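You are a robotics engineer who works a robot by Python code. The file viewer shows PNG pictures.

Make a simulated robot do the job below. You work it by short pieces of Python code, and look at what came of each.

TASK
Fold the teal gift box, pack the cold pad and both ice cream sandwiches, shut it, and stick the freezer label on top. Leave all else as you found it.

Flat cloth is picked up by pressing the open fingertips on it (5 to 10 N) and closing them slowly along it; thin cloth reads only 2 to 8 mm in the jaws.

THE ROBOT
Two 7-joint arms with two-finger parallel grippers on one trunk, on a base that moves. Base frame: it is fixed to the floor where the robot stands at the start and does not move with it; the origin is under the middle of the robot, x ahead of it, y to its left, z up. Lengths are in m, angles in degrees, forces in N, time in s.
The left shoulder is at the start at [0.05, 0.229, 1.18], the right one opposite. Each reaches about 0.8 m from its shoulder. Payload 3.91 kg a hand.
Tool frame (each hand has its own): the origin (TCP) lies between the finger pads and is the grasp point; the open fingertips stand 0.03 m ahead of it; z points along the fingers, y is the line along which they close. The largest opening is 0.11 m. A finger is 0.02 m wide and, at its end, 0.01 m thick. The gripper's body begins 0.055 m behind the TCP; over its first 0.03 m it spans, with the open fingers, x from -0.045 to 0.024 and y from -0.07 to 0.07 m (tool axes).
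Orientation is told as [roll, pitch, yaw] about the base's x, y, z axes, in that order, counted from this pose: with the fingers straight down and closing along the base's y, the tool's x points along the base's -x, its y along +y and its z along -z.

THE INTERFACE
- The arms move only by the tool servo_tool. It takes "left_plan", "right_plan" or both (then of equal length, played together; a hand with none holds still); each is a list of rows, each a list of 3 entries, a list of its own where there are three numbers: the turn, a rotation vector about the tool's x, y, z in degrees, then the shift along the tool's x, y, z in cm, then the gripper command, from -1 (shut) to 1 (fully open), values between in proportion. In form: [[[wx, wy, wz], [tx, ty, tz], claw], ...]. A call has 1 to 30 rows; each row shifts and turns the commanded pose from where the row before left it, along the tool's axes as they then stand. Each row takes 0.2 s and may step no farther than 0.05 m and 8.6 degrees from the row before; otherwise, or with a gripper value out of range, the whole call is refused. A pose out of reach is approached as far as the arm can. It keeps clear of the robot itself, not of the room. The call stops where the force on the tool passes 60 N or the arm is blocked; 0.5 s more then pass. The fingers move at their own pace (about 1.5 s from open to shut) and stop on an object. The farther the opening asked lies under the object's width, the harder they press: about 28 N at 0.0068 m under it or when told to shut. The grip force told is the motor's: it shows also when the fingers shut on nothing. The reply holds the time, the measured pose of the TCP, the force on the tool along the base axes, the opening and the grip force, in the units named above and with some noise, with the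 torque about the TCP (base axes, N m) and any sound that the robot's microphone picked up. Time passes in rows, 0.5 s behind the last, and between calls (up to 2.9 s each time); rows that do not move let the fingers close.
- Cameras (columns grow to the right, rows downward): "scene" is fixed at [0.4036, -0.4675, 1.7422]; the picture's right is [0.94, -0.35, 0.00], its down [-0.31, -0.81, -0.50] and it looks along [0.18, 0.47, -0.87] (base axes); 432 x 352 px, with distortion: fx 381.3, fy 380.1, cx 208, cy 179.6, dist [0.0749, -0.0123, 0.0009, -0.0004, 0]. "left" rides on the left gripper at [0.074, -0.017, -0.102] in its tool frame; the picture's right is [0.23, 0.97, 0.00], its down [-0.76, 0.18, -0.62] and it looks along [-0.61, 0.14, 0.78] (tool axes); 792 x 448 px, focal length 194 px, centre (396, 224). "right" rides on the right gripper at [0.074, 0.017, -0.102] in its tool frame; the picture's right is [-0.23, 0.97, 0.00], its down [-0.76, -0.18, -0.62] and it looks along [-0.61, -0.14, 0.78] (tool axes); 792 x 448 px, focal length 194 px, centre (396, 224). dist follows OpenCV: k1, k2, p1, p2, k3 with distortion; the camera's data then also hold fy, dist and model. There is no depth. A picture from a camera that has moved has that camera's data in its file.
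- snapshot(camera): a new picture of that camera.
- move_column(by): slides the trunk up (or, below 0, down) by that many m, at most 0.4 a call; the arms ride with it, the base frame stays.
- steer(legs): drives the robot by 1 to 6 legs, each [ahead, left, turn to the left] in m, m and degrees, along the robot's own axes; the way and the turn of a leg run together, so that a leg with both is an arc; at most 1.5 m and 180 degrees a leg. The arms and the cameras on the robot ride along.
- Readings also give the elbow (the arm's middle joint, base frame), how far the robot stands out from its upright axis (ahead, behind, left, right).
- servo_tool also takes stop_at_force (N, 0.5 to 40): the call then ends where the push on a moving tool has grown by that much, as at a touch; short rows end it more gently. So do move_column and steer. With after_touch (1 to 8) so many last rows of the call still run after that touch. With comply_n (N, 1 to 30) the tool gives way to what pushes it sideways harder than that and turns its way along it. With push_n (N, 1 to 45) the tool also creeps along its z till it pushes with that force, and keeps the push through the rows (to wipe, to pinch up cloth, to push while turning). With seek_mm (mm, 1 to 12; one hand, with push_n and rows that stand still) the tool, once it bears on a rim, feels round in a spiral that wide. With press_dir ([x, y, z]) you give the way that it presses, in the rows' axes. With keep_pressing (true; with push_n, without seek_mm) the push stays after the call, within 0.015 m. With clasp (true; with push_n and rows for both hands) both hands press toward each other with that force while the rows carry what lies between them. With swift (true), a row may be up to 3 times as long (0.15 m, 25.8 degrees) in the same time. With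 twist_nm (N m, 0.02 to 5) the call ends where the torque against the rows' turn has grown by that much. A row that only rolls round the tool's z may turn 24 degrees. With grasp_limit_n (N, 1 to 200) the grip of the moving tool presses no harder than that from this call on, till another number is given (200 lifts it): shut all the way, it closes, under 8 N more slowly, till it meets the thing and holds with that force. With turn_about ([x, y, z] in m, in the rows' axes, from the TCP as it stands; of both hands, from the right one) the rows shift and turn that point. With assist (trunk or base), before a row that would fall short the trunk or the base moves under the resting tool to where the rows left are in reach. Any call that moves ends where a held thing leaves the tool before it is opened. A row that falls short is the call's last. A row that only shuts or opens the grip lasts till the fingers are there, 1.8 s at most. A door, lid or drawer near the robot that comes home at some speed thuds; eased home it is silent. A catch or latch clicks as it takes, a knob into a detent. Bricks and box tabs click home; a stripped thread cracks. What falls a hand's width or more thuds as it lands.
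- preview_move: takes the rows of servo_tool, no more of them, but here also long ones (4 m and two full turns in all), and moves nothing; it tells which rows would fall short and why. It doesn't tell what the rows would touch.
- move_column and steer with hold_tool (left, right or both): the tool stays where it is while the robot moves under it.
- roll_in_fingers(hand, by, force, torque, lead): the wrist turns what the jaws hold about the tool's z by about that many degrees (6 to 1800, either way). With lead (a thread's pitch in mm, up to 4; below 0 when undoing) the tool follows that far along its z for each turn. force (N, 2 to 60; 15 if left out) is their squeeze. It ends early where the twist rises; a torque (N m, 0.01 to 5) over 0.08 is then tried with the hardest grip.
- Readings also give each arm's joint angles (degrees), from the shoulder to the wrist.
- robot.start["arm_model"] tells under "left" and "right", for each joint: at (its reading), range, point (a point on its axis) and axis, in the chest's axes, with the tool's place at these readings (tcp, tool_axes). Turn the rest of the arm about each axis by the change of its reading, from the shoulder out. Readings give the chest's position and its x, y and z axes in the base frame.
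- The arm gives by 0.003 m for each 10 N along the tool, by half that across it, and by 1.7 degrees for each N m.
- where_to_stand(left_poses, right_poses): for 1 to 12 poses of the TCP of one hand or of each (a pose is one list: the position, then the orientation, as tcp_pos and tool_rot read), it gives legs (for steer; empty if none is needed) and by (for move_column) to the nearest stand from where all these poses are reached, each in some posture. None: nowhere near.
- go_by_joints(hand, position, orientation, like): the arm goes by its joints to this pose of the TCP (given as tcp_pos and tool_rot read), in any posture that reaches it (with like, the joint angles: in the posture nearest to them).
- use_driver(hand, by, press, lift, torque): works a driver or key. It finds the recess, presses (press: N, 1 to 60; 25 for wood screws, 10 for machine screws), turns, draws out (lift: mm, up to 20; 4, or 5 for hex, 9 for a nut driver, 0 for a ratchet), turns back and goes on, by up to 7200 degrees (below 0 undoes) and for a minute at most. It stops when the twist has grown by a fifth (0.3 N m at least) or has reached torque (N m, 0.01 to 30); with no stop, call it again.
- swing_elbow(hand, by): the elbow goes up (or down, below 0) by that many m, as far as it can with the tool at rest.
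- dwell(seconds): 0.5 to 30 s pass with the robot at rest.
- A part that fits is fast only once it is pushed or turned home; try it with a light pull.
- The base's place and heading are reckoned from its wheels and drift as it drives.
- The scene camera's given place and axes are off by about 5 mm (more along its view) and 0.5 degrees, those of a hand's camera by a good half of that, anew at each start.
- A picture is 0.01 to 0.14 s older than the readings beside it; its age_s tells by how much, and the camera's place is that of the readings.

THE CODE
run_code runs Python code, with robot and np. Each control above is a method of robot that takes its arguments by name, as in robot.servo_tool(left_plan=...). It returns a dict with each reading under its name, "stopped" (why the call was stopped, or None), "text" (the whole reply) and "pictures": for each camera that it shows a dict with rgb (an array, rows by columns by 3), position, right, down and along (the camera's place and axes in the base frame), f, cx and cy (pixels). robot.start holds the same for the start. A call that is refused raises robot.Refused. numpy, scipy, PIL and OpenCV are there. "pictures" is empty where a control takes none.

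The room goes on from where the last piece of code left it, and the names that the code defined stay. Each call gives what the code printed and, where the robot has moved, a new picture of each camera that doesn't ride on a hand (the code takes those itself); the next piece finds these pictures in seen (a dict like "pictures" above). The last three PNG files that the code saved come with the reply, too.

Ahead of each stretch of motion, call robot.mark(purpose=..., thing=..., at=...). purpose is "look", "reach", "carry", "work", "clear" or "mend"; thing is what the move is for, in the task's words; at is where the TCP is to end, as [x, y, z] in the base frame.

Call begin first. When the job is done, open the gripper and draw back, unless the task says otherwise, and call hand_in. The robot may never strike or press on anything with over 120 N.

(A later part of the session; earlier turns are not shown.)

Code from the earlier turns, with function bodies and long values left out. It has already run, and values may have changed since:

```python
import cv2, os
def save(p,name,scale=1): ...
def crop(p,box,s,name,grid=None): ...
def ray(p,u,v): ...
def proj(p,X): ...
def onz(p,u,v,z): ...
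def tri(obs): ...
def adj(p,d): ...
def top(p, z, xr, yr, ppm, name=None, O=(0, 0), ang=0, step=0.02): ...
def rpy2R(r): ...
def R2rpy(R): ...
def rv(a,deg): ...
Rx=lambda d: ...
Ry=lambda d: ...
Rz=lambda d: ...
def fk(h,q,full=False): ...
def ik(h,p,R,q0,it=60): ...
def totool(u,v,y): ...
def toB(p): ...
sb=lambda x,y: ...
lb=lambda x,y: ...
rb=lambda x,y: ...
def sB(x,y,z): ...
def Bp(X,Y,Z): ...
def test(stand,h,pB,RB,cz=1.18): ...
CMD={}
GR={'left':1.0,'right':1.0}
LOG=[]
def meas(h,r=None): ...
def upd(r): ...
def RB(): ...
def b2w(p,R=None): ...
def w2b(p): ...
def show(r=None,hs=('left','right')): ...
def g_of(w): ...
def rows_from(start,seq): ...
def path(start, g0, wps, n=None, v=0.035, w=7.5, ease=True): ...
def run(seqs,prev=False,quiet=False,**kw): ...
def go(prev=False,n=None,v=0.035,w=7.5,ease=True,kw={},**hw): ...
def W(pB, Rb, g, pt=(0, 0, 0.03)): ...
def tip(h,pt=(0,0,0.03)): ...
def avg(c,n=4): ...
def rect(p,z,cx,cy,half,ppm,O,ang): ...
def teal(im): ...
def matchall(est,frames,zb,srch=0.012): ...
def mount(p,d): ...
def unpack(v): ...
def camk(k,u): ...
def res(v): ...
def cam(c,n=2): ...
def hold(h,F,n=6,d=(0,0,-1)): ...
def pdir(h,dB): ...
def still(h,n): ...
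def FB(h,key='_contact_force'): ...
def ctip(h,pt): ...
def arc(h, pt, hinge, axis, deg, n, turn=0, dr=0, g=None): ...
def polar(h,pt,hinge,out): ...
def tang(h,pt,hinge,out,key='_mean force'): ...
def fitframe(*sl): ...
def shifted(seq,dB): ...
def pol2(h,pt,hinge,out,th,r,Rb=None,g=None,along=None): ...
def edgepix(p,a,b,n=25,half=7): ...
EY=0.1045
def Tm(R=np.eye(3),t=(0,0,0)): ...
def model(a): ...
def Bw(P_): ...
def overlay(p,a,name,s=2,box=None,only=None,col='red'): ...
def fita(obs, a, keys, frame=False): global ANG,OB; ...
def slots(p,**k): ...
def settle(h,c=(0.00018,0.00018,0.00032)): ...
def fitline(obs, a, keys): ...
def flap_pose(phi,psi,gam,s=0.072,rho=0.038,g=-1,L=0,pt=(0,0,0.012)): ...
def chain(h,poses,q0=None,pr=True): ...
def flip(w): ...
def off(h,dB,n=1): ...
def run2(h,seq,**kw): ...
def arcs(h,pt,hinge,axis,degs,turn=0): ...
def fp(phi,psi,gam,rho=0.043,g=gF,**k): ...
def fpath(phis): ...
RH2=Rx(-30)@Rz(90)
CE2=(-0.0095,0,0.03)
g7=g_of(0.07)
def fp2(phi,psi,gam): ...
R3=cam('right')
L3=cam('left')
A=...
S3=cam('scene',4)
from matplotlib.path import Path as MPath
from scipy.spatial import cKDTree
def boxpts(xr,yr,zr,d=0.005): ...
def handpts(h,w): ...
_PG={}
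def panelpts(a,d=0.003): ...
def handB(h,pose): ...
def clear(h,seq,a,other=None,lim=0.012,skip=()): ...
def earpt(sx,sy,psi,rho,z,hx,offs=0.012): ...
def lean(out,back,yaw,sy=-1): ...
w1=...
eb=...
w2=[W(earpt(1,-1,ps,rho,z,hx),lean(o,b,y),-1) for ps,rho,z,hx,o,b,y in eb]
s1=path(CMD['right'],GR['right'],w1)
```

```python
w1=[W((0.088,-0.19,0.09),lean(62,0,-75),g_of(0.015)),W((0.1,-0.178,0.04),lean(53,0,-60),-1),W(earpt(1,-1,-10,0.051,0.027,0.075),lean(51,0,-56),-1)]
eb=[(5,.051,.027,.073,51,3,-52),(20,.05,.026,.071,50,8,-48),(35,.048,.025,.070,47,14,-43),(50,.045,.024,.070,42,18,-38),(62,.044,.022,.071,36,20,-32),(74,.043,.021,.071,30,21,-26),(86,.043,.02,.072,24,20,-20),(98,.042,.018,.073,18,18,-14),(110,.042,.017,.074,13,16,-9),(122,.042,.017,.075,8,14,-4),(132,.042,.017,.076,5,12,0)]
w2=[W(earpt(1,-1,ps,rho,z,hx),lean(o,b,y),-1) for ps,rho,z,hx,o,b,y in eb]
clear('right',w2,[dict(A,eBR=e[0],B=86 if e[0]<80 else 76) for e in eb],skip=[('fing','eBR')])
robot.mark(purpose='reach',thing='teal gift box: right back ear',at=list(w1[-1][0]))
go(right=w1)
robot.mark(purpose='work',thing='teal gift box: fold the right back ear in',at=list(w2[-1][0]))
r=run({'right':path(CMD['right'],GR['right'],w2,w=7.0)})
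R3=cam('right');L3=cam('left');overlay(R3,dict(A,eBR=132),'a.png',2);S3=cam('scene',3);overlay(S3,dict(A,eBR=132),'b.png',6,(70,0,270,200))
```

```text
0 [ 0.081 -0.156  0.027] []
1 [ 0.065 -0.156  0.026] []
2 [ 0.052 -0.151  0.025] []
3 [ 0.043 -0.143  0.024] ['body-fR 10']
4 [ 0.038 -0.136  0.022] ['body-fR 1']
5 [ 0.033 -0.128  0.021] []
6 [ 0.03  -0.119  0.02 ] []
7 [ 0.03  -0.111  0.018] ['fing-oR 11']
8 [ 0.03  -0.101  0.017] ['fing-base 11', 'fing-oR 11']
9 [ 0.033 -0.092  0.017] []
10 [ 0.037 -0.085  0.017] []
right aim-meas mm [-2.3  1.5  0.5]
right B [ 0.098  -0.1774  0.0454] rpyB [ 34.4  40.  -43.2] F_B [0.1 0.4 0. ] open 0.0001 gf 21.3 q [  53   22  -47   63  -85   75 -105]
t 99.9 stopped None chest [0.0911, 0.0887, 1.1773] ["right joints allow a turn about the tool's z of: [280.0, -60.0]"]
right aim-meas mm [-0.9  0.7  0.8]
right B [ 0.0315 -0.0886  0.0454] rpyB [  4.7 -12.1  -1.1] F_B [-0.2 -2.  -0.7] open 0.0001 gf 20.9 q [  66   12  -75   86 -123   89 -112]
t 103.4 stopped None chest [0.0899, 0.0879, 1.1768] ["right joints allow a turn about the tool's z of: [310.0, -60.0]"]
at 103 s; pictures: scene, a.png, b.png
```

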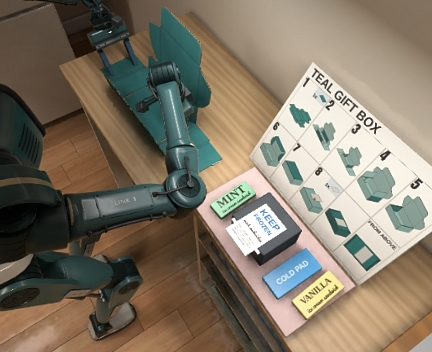

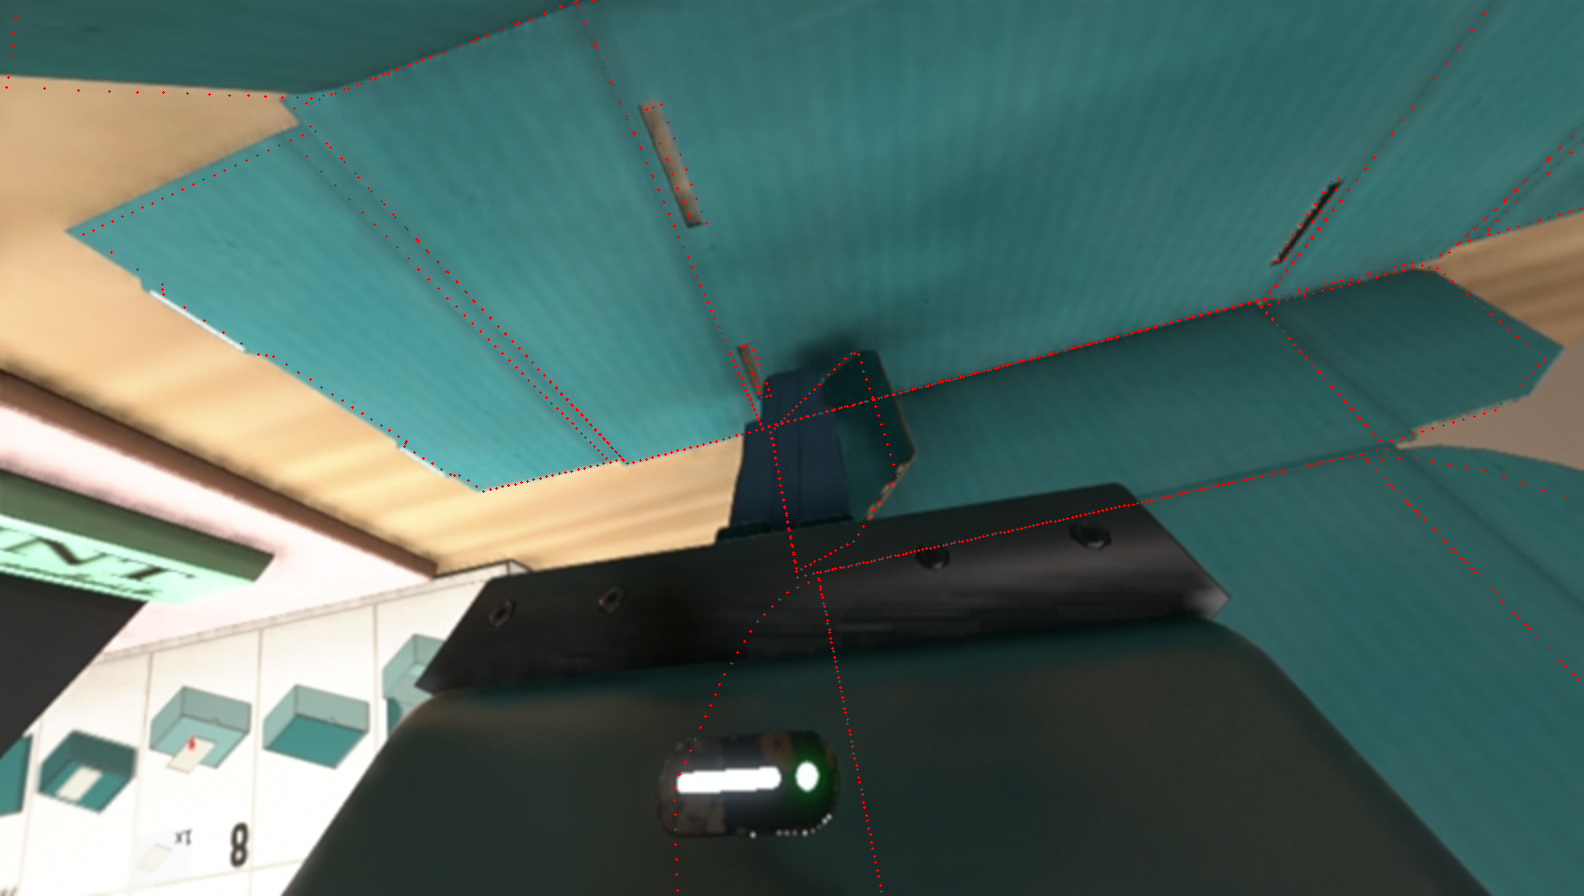

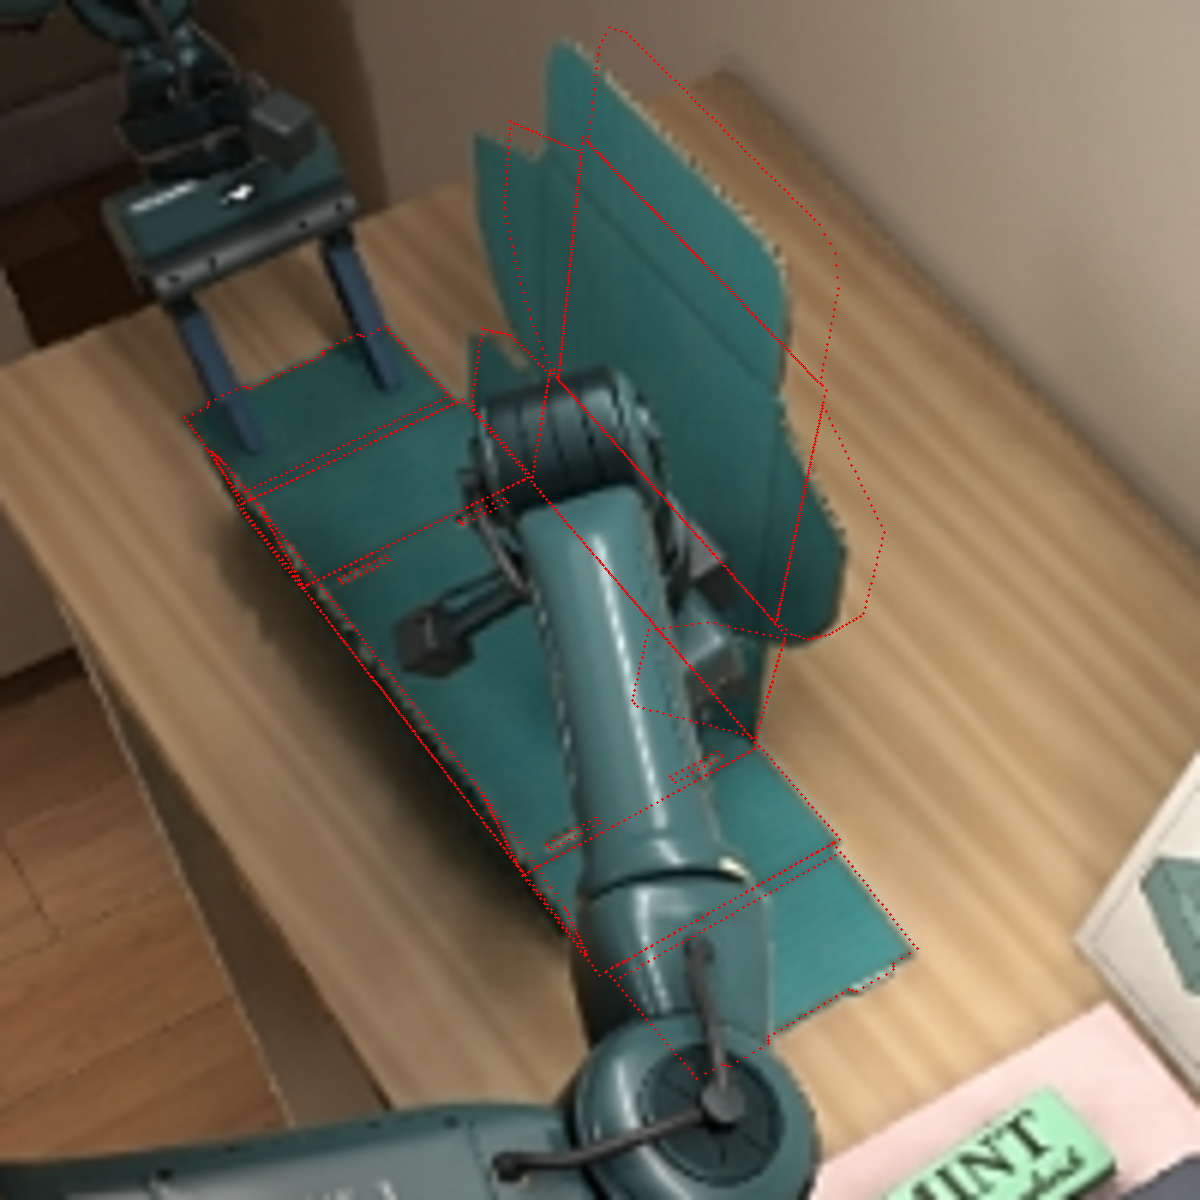

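```python
a=fita([(R3,'eBL',3,1562/2,347/2),(R3,'eBR',3,912/2,455/2),(R3,'eBR',4,877/2,352/2)],dict(A,B=82,eBR=135),['B','eBR']);print(a)
overlay(R3,a,'a.png',6,(340,140,500,280))
```

```text
res px [ 2.6  1.8  0.8  2.4 -1.5 -0.2] frame []
{'F': 81.5, 'B': 78.4, 'L': 4, 'fR': 5.3, 'eBR': 140.5}
at 103 s; pictures: a.png
```

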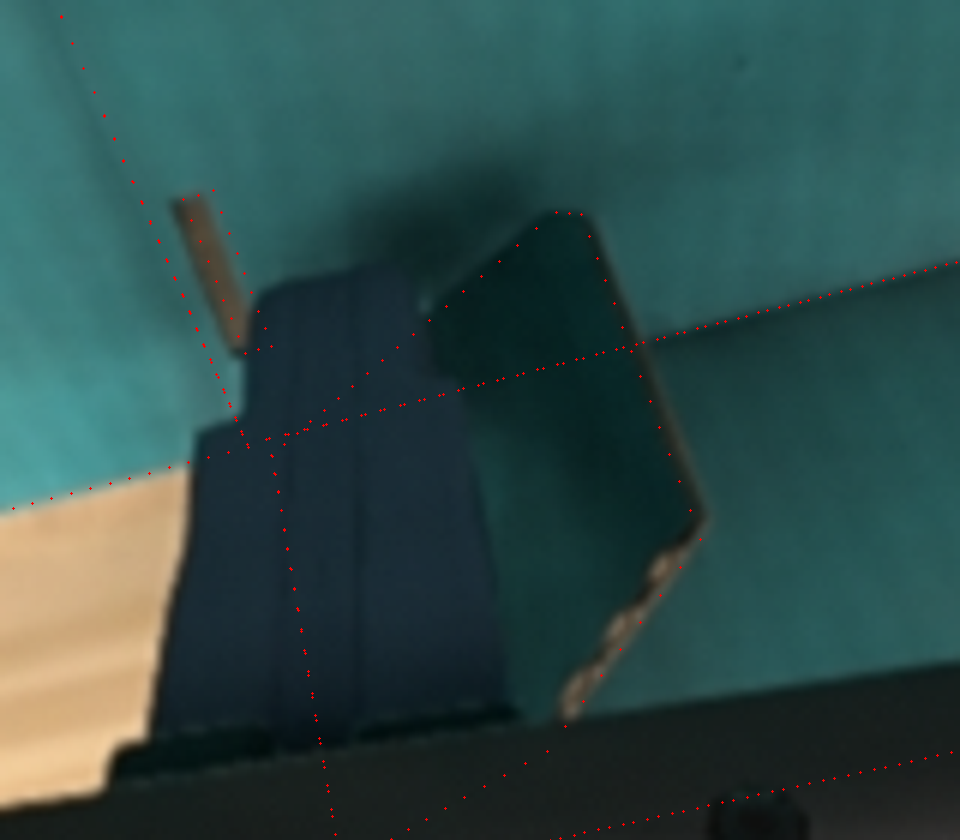

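```python
I3=np.eye(3)
w1=[W((0.028,-0.112,0.018),lean(5,10,0),-1),W((0.015,-0.15,0.02),lean(4,6,0),-1),W((-0.025,-0.185,0.022),lean(2,2,0),-1),W((-0.072,-0.194,0.022),I3,-1),W((-0.092,-0.175,0.022),I3,-1),W(earpt(-1,-1,-6,0.048,0.022,0.07),I3,-1)]
ef=[(10,.048,.021),(30,.047,.02),(50,.045,.019),(70,.044,.018),(88,.043,.017),(104,.042,.016),(119,.042,.016),(131,.042,.016)]
w2=[W(earpt(-1,-1,ps,rho,z,0.07+0.003*(ps>90)),I3,-1) for ps,rho,z in ef]
s1=path(CMD['right'],GR['right'],w1,v=0.026);clear('right',s1[3:],dict(A,eBR=85),lim=0.008)
robot.mark(purpose='reach',thing='teal gift box: right front ear',at=list(w1[-1][0]))
run({'right':s1});R3=cam('right');overlay(R3,dict(A,eBR=85),'a.png',2)
robot.mark(purpose='work',thing='teal gift box: fold the right front ear in',at=list(w2[-1][0]))
r=run({'right':path(CMD['right'],GR['right'],w2,v=0.014)})
R4=cam('right');overlay(R4,dict(A,eBR=85,eFR=138),'b.png',2)
```

```text
0 [ 0.012 -0.155  0.02 ] []
1 [-0.005 -0.174  0.021] []
2 [-0.027 -0.186  0.022] []
3 [-0.051 -0.193  0.022] []
4 [-0.074 -0.193  0.022] []
5 [-0.092 -0.176  0.022] ['fing-eFR 8']
6 [-0.089 -0.16   0.022] ['fing-eFR 4']
7 [-0.087 -0.151  0.022] ['fing-eFR 1']
right aim-meas mm [-1.5  0.5  1.7]
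right B [-0.0854 -0.1515  0.0503] rpyB [-0.4 -0.1 -0.2] F_B [-0.7 -0.  -0.1] open 0.0001 gf 21.7 q [  64   24  -76  109 -111  100 -101]
t 106.0 stopped None chest [0.0896, 0.0883, 1.1778] ["right joints allow a turn about the tool's z of: [280.0, -70.0]"]
right aim-meas mm [-2.   0.9  0.9]
right B [-0.0314 -0.0869  0.0451] rpyB [-0.5 -0.1 -0.2] F_B [ 0.3 -0.8 -0.6] open 0.0001 gf 21.8 q [  68   10  -78   89 -112   97 -107]
t 108.4 stopped None chest [0.091, 0.0886, 1.1776] ["right joints allow a turn about the tool's z of: [290.0, -70.0]"]
at 108 s; pictures: scene, a.png, b.png
```

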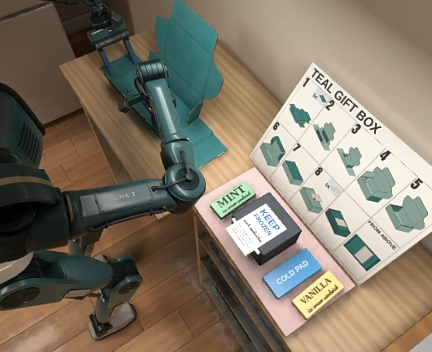

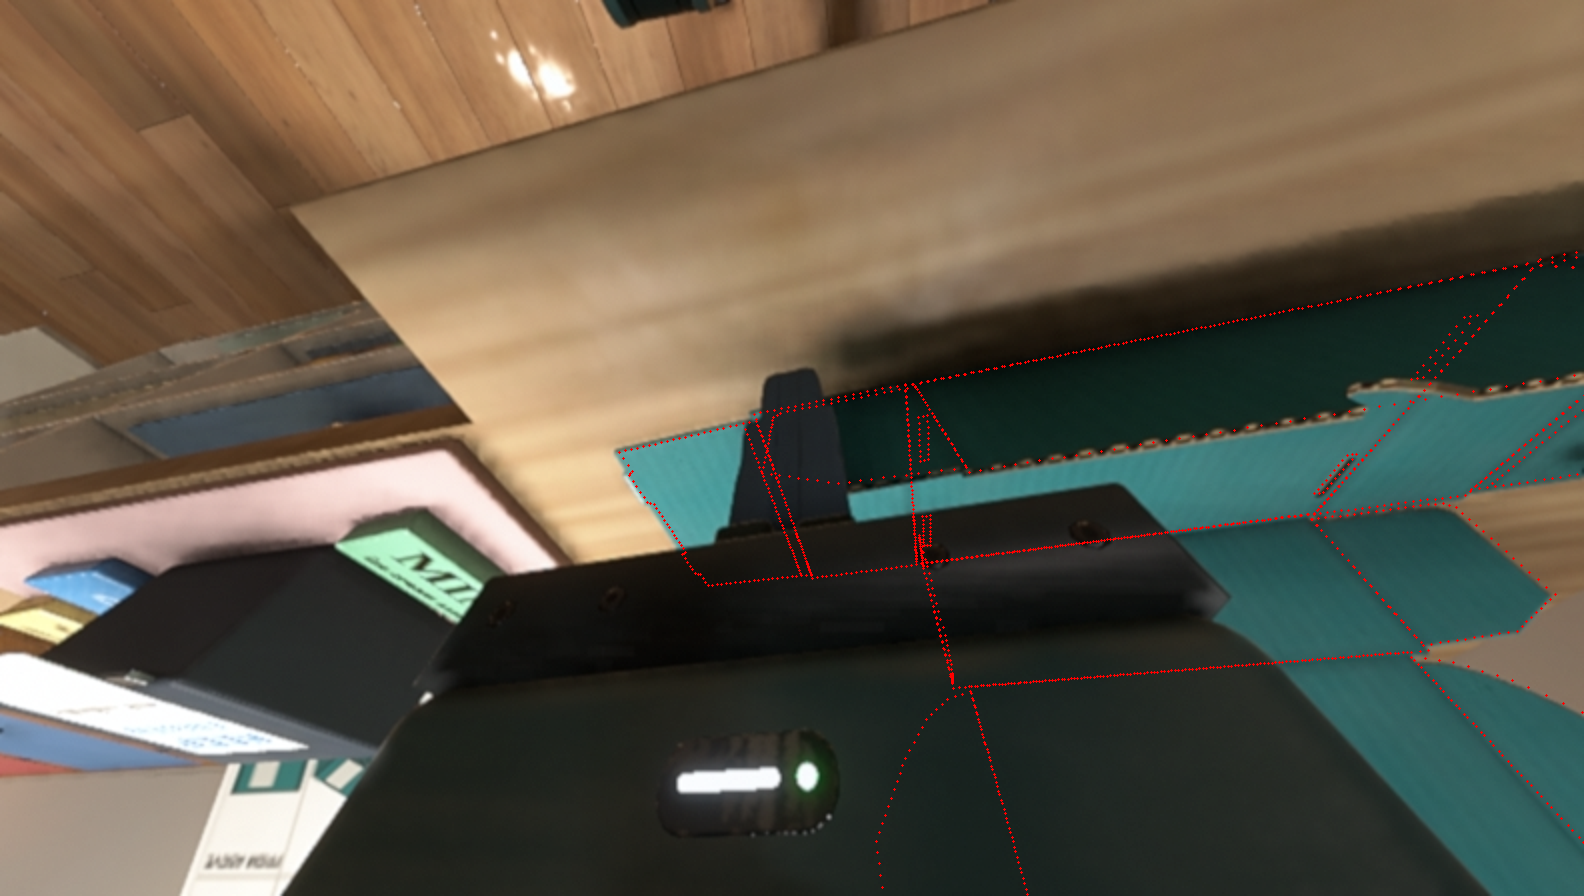

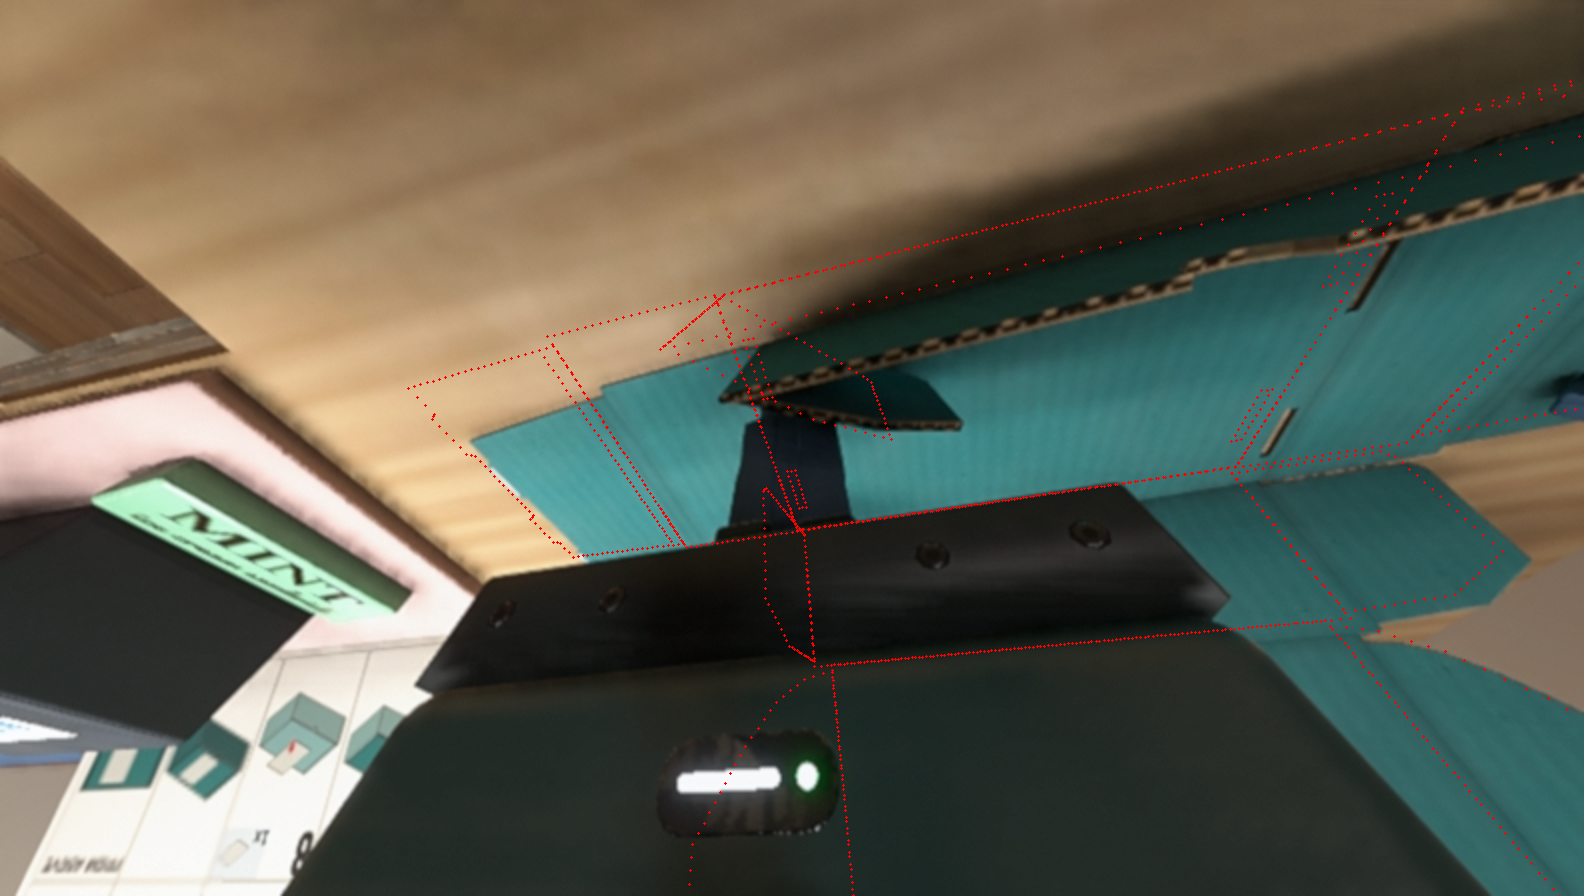

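```python
show();print(r['text'])
for l in LOG[-5:]: print(l['clock'],w2b(l['left_tcp_pos']),l['left_tool_rot'],l['left_contact_force'],l['left_torque'],l.get('left_still pressing with'))
L3=cam('left');overlay(L3,dict(A,eBR=85,eFR=138),'a.png',2);S3=cam('scene',3);overlay(S3,dict(A,eBR=85,eFR=138),'b.png',6,(70,0,270,200))
```

```text
left B [0.0003 0.2222 0.0324] rpyB [-0.1 29.8 90.1] F_B [-0.8 11.  23.8] open 0.0696 gf 0.0 q [ 74  68 -91  89 -66  64 -77]
right B [-0.0314 -0.0869  0.0451] rpyB [-0.5 -0.1 -0.2] F_B [ 0.3 -0.8 -0.6] open 0.0001 gf 21.8 q [  68   10  -78   89 -112   97 -107]
t 108.4 stopped None chest [0.091, 0.0886, 1.1776] ["right joints allow a turn about the tool's z of: [290.0, -70.0]"]
clock: 108.4
left_tcp_pos: [0.4674, 0.5043, 0.8929]
left_tool_rot: [-0.1, 29.8, 104.2]
left_contact_force: [-3.5, 10.5, 23.8]
left_still pressing with: 24
left_torque: [0.07, 0.34, -0.12]
left_opening: 0.0696
left_gripper_force: 0.0
left_joint angles: [74.0, 68.0, -90.8, 89.3, -65.9, 64.5, -76.8]
left_elbow: [0.1562, 0.6271, 1.1418]
right_tcp_pos: [0.5118, 0.1968, 0.9056]
right_tool_rot: [-0.5, -0.1, 13.9]
right_contact_force: [0.5, -0.7, -0.6]
right_torque: [-0.08, -0.04, 0.03]
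right_opening: 0.0001
right_gripper_force: 21.8
right_joint angles: [67.8, 10.5, -77.8, 88.9, -112.2, 97.4, -106.9]
right_elbow: [0.4787, -0.0986, 1.0684]
right joints allow a turn about the tool's z of: [290.0, -70.0]
trunk travel left (down, up): [-0.397, 0.106]
robot x, y, heading: [0.0885, 0.0888, 12.2]
stands out: [0.511, 0.295, 0.566, 0.326]
chest position: [0.091, 0.0886, 1.1776]
chest axes: [[0.9767, 0.2146, 0.0018], [-0.2146, 0.9767, 0.0004], [-0.0017, -0.0008, 1.0]]
97.5 [-0.0019  0.2158  0.0314] [-0.1, 30.2, 104.0] [-4.7, 1.1, 25.5] [-0.17, 0.29, -0.12] 24
99.9 [-0.0019  0.2158  0.0314] [-0.1, 30.2, 104.0] [-5.1, 1.6, 25.0] [-0.15, 0.31, -0.06] 24
103.4 [-0.0019  0.2158  0.0314] [-0.1, 30.2, 104.0] [-5.2, 1.5, 26.1] [-0.14, 0.33, -0.07] 24
106.0 [-0.0019  0.2158  0.0314] [-0.1, 30.1, 104.0] [-2.9, 2.1, 24.5] [-0.2, 0.37, -0.12] 24
108.4 [0.0003 0.2222 0.0324] [-0.1, 29.8, 104.2] [-3.5, 10.5, 23.8] [0.07, 0.34, -0.12] 24
at 108 s; pictures: a.png, b.png
```

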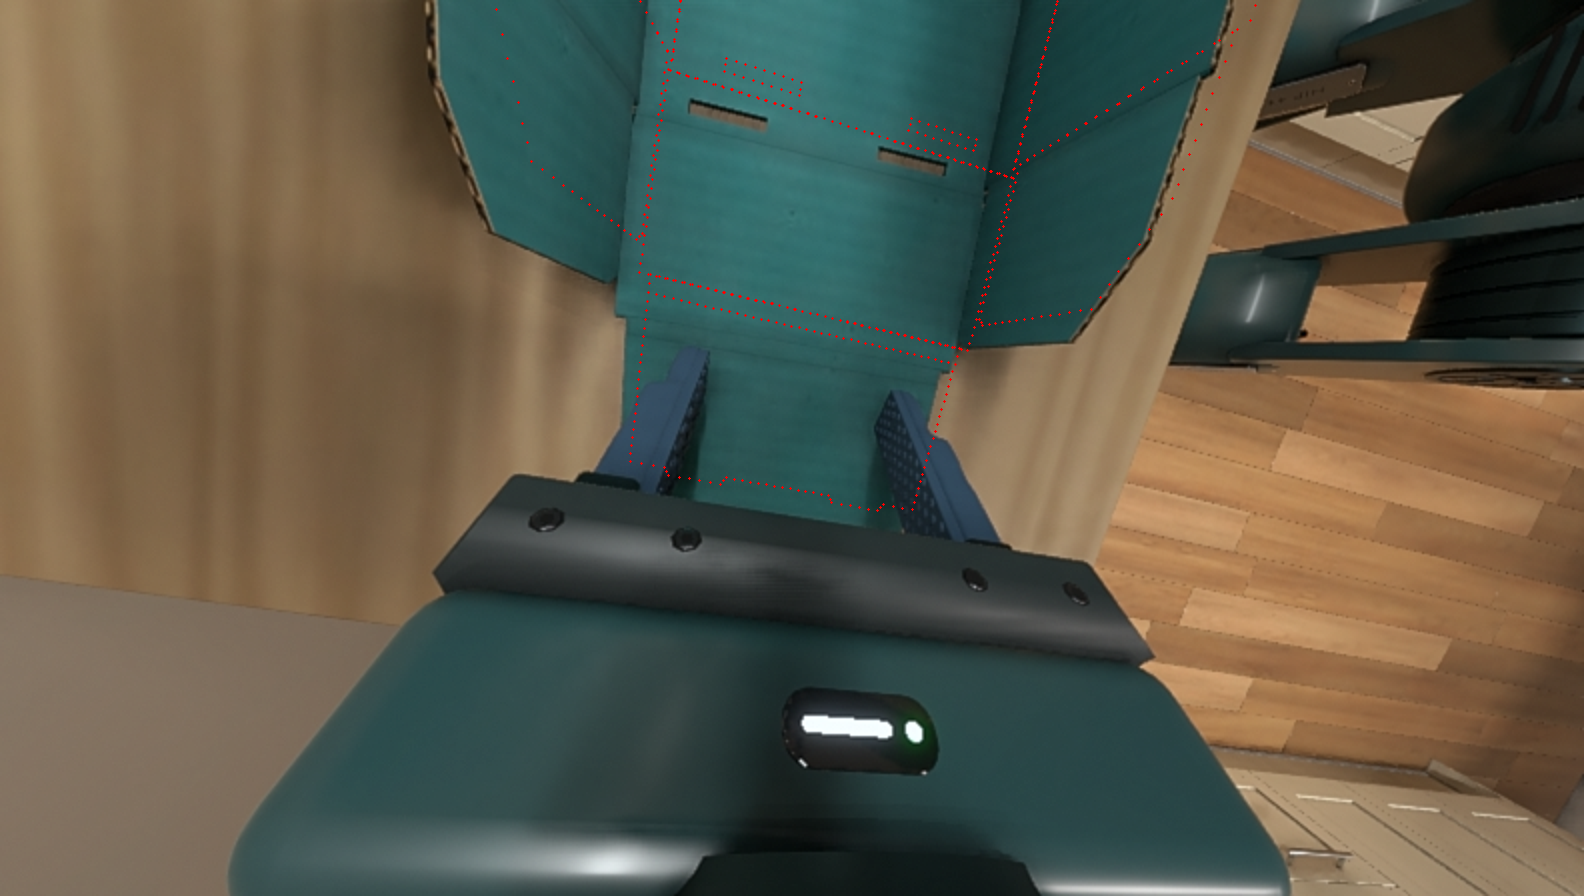

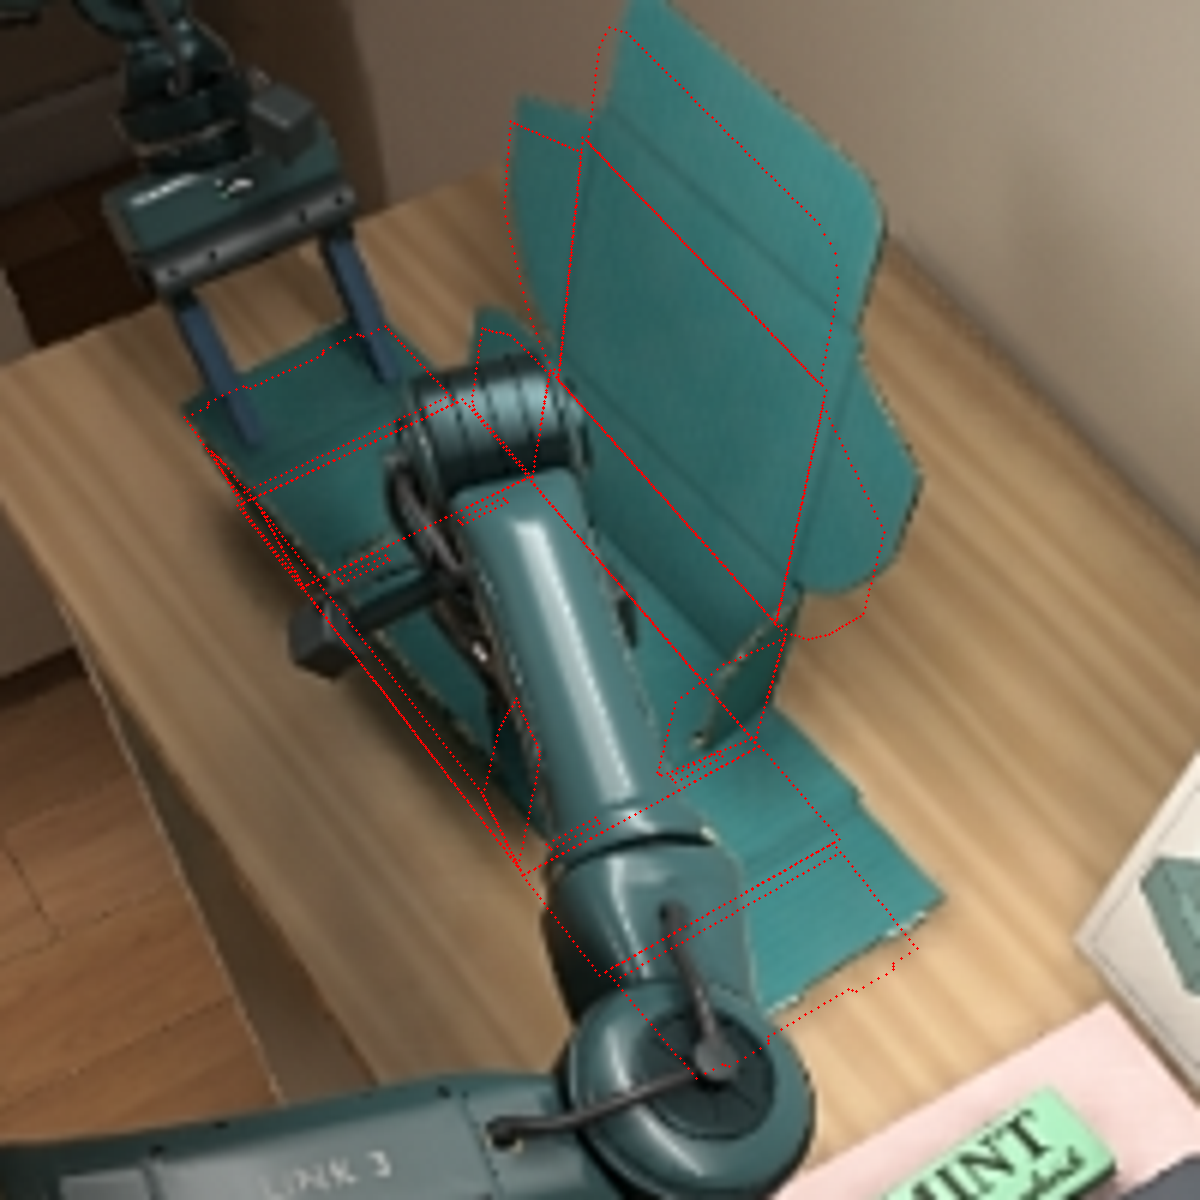

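```python
R4=cam('right')
obs=[(L3,'oL',2,616/2,316/2),(L3,'oL',1,947/2,373/2),(R4,'iR',1,471/2,440/2),(R4,'oR',1,601/2,386/2),(R4,'F',0,757/2,347/2)]
fita(obs,A,[],frame=True)
OB,ANG=fitframe(slots(L3),slots(R4));print(OB,ANG)
a=fita([(L3,'eBL',3,491/2,231/2),(L3,'eFL',3,1074/2,341/2),(R4,'eFR',3,961/2,426/2),(R4,'F',1,722/2,399/2),(R4,'eBL',3,1529/2,561/2)],dict(A,eBR=85,eFR=150),['B','F','eFR']);print(a)
overlay(R4,a,'a.png',2);overlay(L3,a,'c.png',2);overlay(S3,a,'b.png',6,(70,0,270,200));show()
```

```text
res px [ 0.7 -2.7  1.3 -2.9  2.5 -1.7  0.5  0.6  3.4 -1.6] frame [11.8975 15.3557  3.0102]
{(-0.0348, 0.101): ([-0.3, 2.8], 0.96), (0.0348, 0.101): ([-0.3, 2.5], 0.99)}
{(0.0348, 0.101): ([2.3, 0.8], 0.95)}
shift mm [-1.   2.2] turn -0.91
[0.5314 0.3059] 16.172347451836735
res px [-3.  -2.5 -4.7  1.7  3.3  1.7  5.6 -4.1  3.1 -0.9] frame []
{'F': 77.3, 'B': 71.4, 'L': 4, 'fR': 5.3, 'eBR': 85, 'eFR': 150.6}
left B [-0.0062  0.2084  0.0324] rpyB [-0.1 29.8 88. ] F_B [-0.4 11.1 23.8] open 0.0696 gf 0.0 q [ 74  68 -91  89 -66  64 -77]
right B [-0.0492 -0.0993  0.0451] rpyB [-0.5 -0.1 -2.3] F_B [ 0.3 -0.8 -0.6] open 0.0001 gf 21.8 q [  68   10  -78   89 -112   97 -107]
t 108.4 stopped None chest [0.091, 0.0886, 1.1776] ["right joints allow a turn about the tool's z of: [290.0, -70.0]"]
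at 108 s; pictures: a.png, c.png, b.png
```

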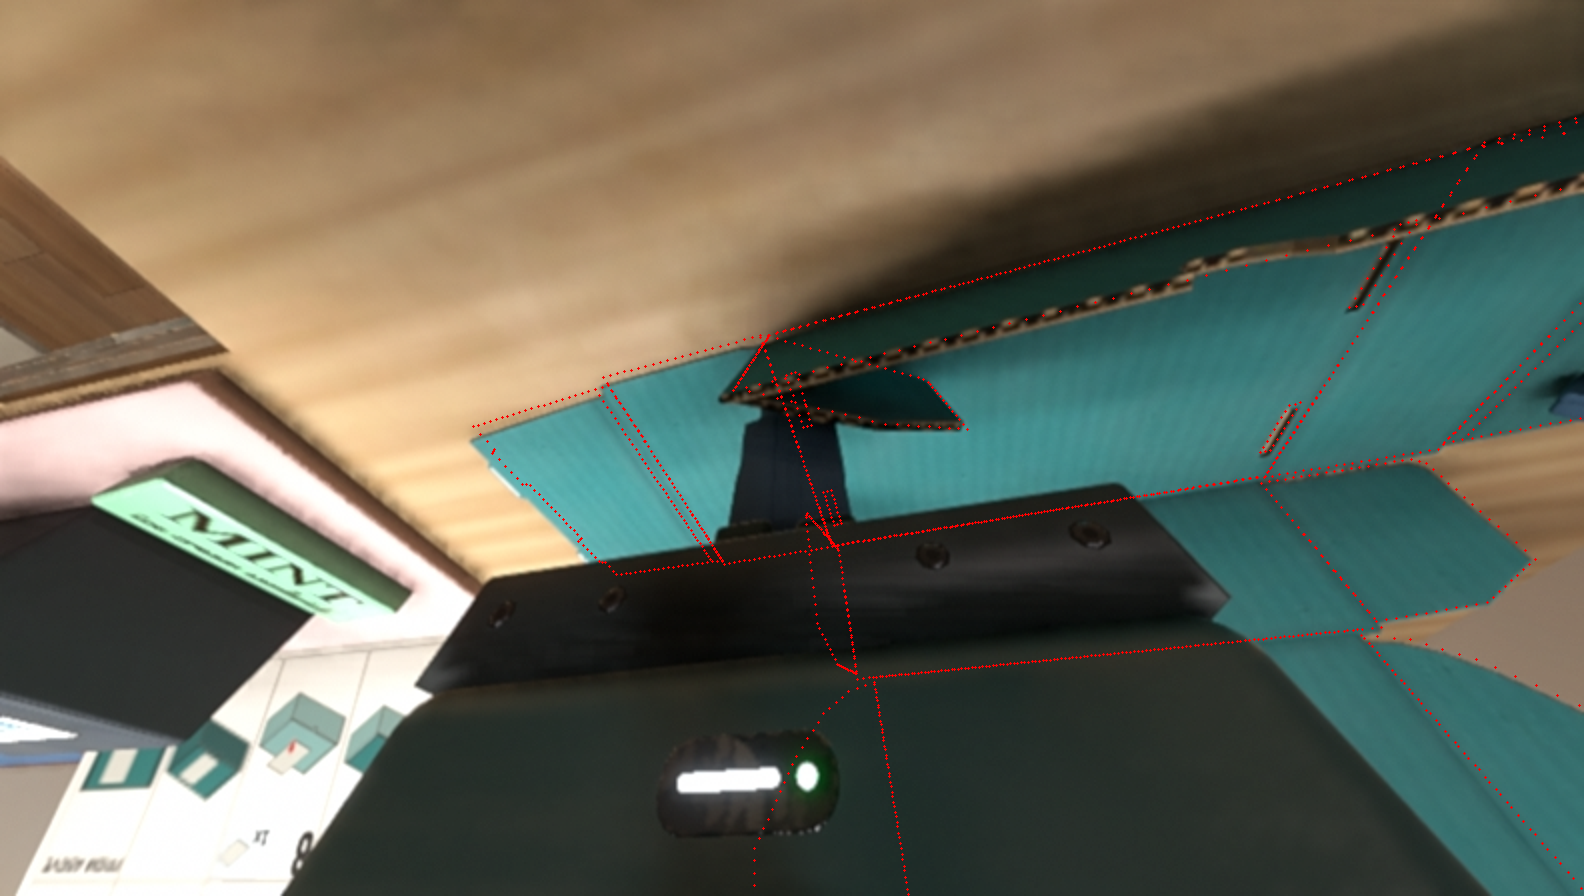

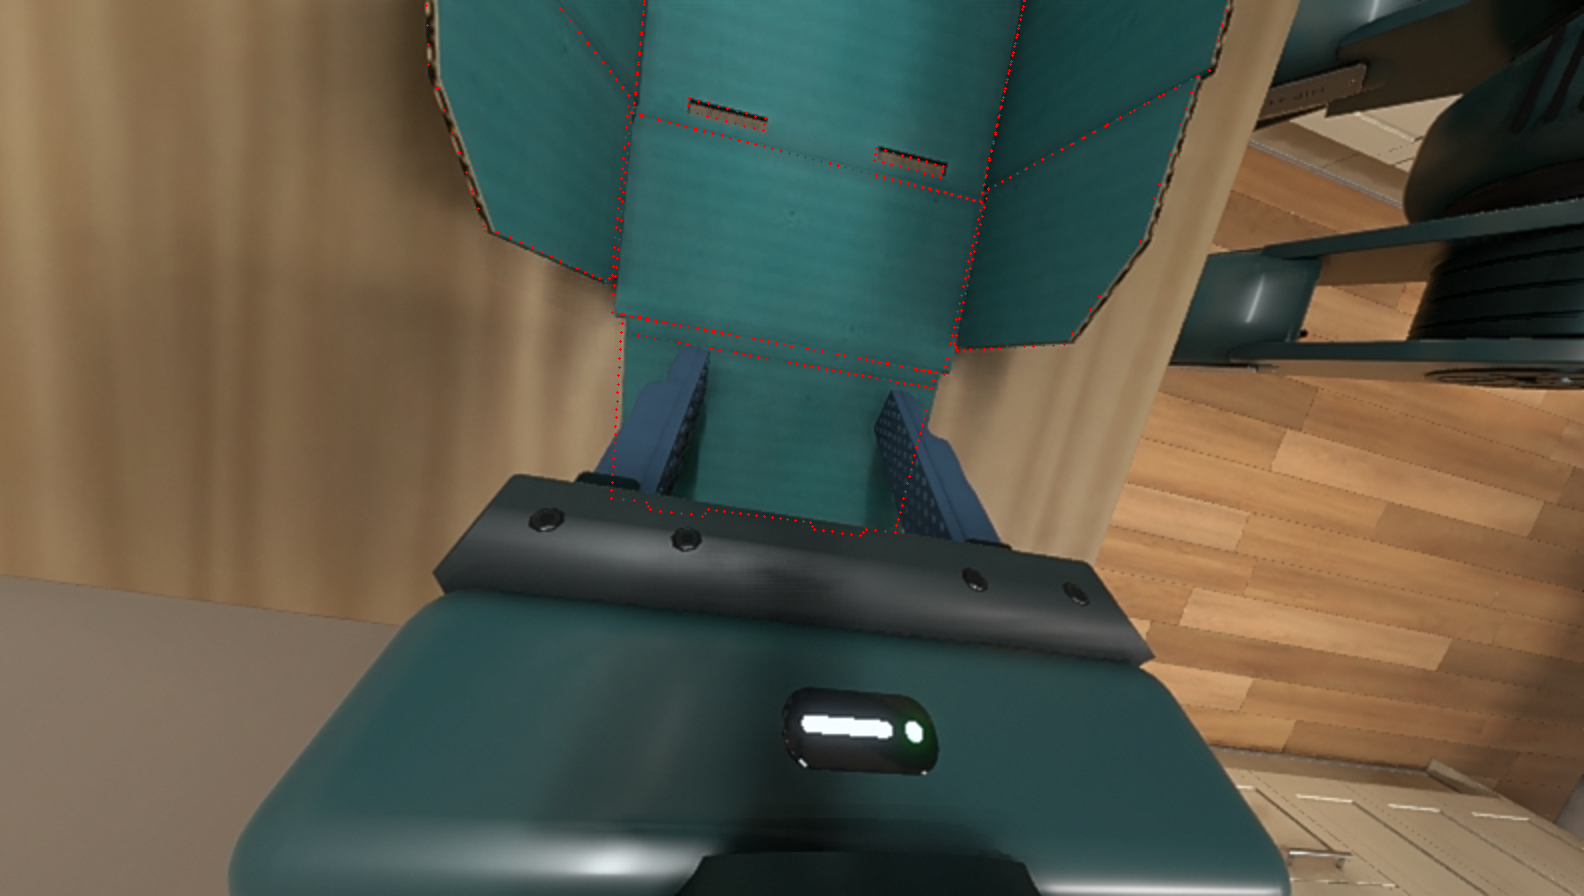

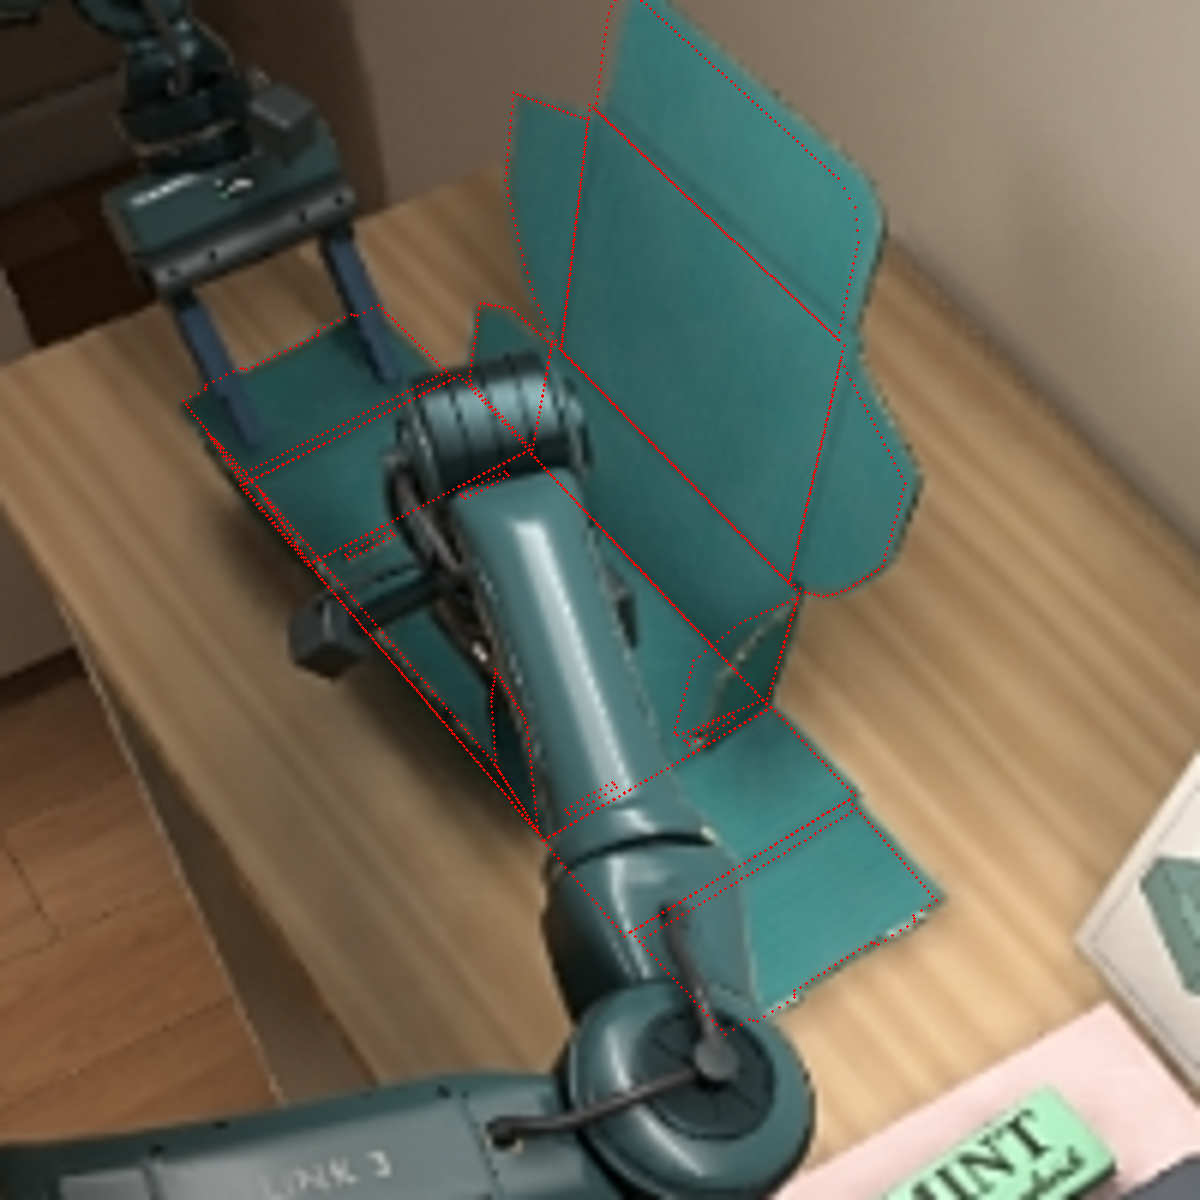

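```python
obs=[(L3,'oL',2,616/2,316/2),(L3,'oL',1,947/2,373/2),(R4,'iR',1,471/2,440/2),(R4,'oR',1,601/2,386/2),(R4,'F',0,757/2,347/2),(S3,'iR',10,70+944/6,897/6),(S3,'iL',1,70+183/6,409/6)]
fita(obs,A,[],frame=True);print(OB,ANG)
A.update(eBR=68,eFR=78,L=2);CMD['right']=meas('right')
w1=[W((-0.035,-0.115,0.017),I3,-1),W((-0.03,-0.145,0.018),I3,-1),W((-0.022,-0.17,0.02),I3,-1)]
robot.mark(purpose='clear',thing='teal gift box: right front ear',at=list(w1[-1][0]))
go(right=w1,n=4,ease=False)
settle('left');p0=ctip('left',CE2);print(p0)
RH=Ry(-8);g6=g_of(0.06);PR=(0,-0.03,0.03);RS=Rx(2.8)
wl=[W((p0[0],p0[1]+0.003,0.02),RH2,g7,CE2),W((0,0.19,0.04),Rx(-12)@Rz(45),g_of(0.085)),W((0,0.15,0.03),Ry(-5)@Rz(10),g_of(0.1)),W((0.003,0.125,0.008),RH,1)]
wr=[W((-0.005,-0.21,0.025),Rx(1.5),g_of(0.03)),W((0,-0.255,0.008),RS,g6,PR)]
sl=path(CMD['left'],GR['left'],wl);clear('left',sl,A,lim=0.008)
robot.mark(purpose='reach',thing='teal gift box: base and right side flap',at=list(wr[-1][0]))
go(left=wl,right=wr)
robot.mark(purpose='work',thing='teal gift box: hold the base down',at=list(wl[-1][0]))
hold('left',22,4);settle('left')
R3=cam('right');L3=cam('left');OB,ANG=fitframe(slots(L3),slots(R3))
overlay(R3,A,'a.png',2);overlay(L3,A,'b.png',2)
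```

```text
res px [ 0.7 -2.7  1.3 -2.9  2.5 -1.7  0.4  0.6  3.4 -1.7  0.4  0.1 -0.3 -0.5] frame [ 1.6072 -1.8046  0.9063]
[0.533  0.3041] 17.078678806552094
right aim-meas mm [ 2.  -0.2 -0.5]
right B [-0.024  -0.1698  0.0505] rpyB [0.5 0.2 0.1] F_B [-0.7 -0.5 -0.5] open 0.0001 gf 20.9 q [  68   21  -75   90 -110   96 -120]
t 109.6 stopped None chest [0.0901, 0.0891, 1.1796] ["right joints allow a turn about the tool's z of: [300.0, -50.0]"]
[-0.0043  0.2003 -0.0059]
0 [-0.005  0.194  0.013] ['fing-iL 7']
1 [-0.004  0.195  0.027] []
2 [-0.005  0.196  0.031] []
3 [-0.004  0.196  0.035] []
4 [-0.004  0.195  0.038] []
5 [-0.003  0.194  0.039] []
6 [-0.002  0.193  0.04 ] []
7 [-0.     0.191  0.04 ] []
8 [0.    0.188 0.04 ] []
9 [0.    0.183 0.039] []
10 [0.    0.176 0.037] []
11 [-0.     0.167  0.035] []
12 [-0.     0.157  0.032] []
13 [0.    0.145 0.027] []
14 [0.002 0.132 0.015] []
15 [0.003 0.125 0.008] ['fing-base 6', 'fing-oL 7', 'fing-sL 6', 'fing-iL 6', 'fing-table 7']
left aim-meas mm [1.8 2.1 4.8]
right aim-meas mm [-0.2 -1.1  0.8]
left B [-0.003   0.1229  0.0329] rpyB [ 0.  -8.  -0.2] F_B [-0.9  1.1  2.4] open 0.1098 gf 0.0 q [  81   53  -96  106 -106   74 -119]
right B [ 0.0002 -0.2254  0.0386] rpyB [3.2 0.  0.2] F_B [ 0.7  1.2 -0.6] open 0.0596 gf 0.0 q [  67   28  -73   88 -109   92 -129]
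t 114.3 stopped None chest [0.0918, 0.0891, 1.1793] ["left joints allow a turn about the tool's z of: [50.0, -300.0]", "right joints allow a turn about the tool's z of: [310.0, -40.0]"]
left aim-meas mm [2.  2.1 5.1]
left B [-0.0032  0.1229  0.0326] rpyB [-0.  -8.3 -0.2] F_B [-2.4  3.8 22.9] open 0.1098 gf 0.0 q [  80   53  -96  106 -107   74 -119]
t 115.3 stopped None chest [0.0911, 0.089, 1.1811] ["left joints allow a turn about the tool's z of: [50.0, -300.0]"]
{(-0.0348, 0.101): ([-1.8, -0.5], 0.97), (0.0348, 0.101): ([-1.3, -0.3], 0.97), (0.0348, -0.101): ([1.5, -3.0], 0.9)}
{}
shift mm [-0.1 -1.4] turn 0.65
at 115 s; pictures: scene, a.png, b.png
```

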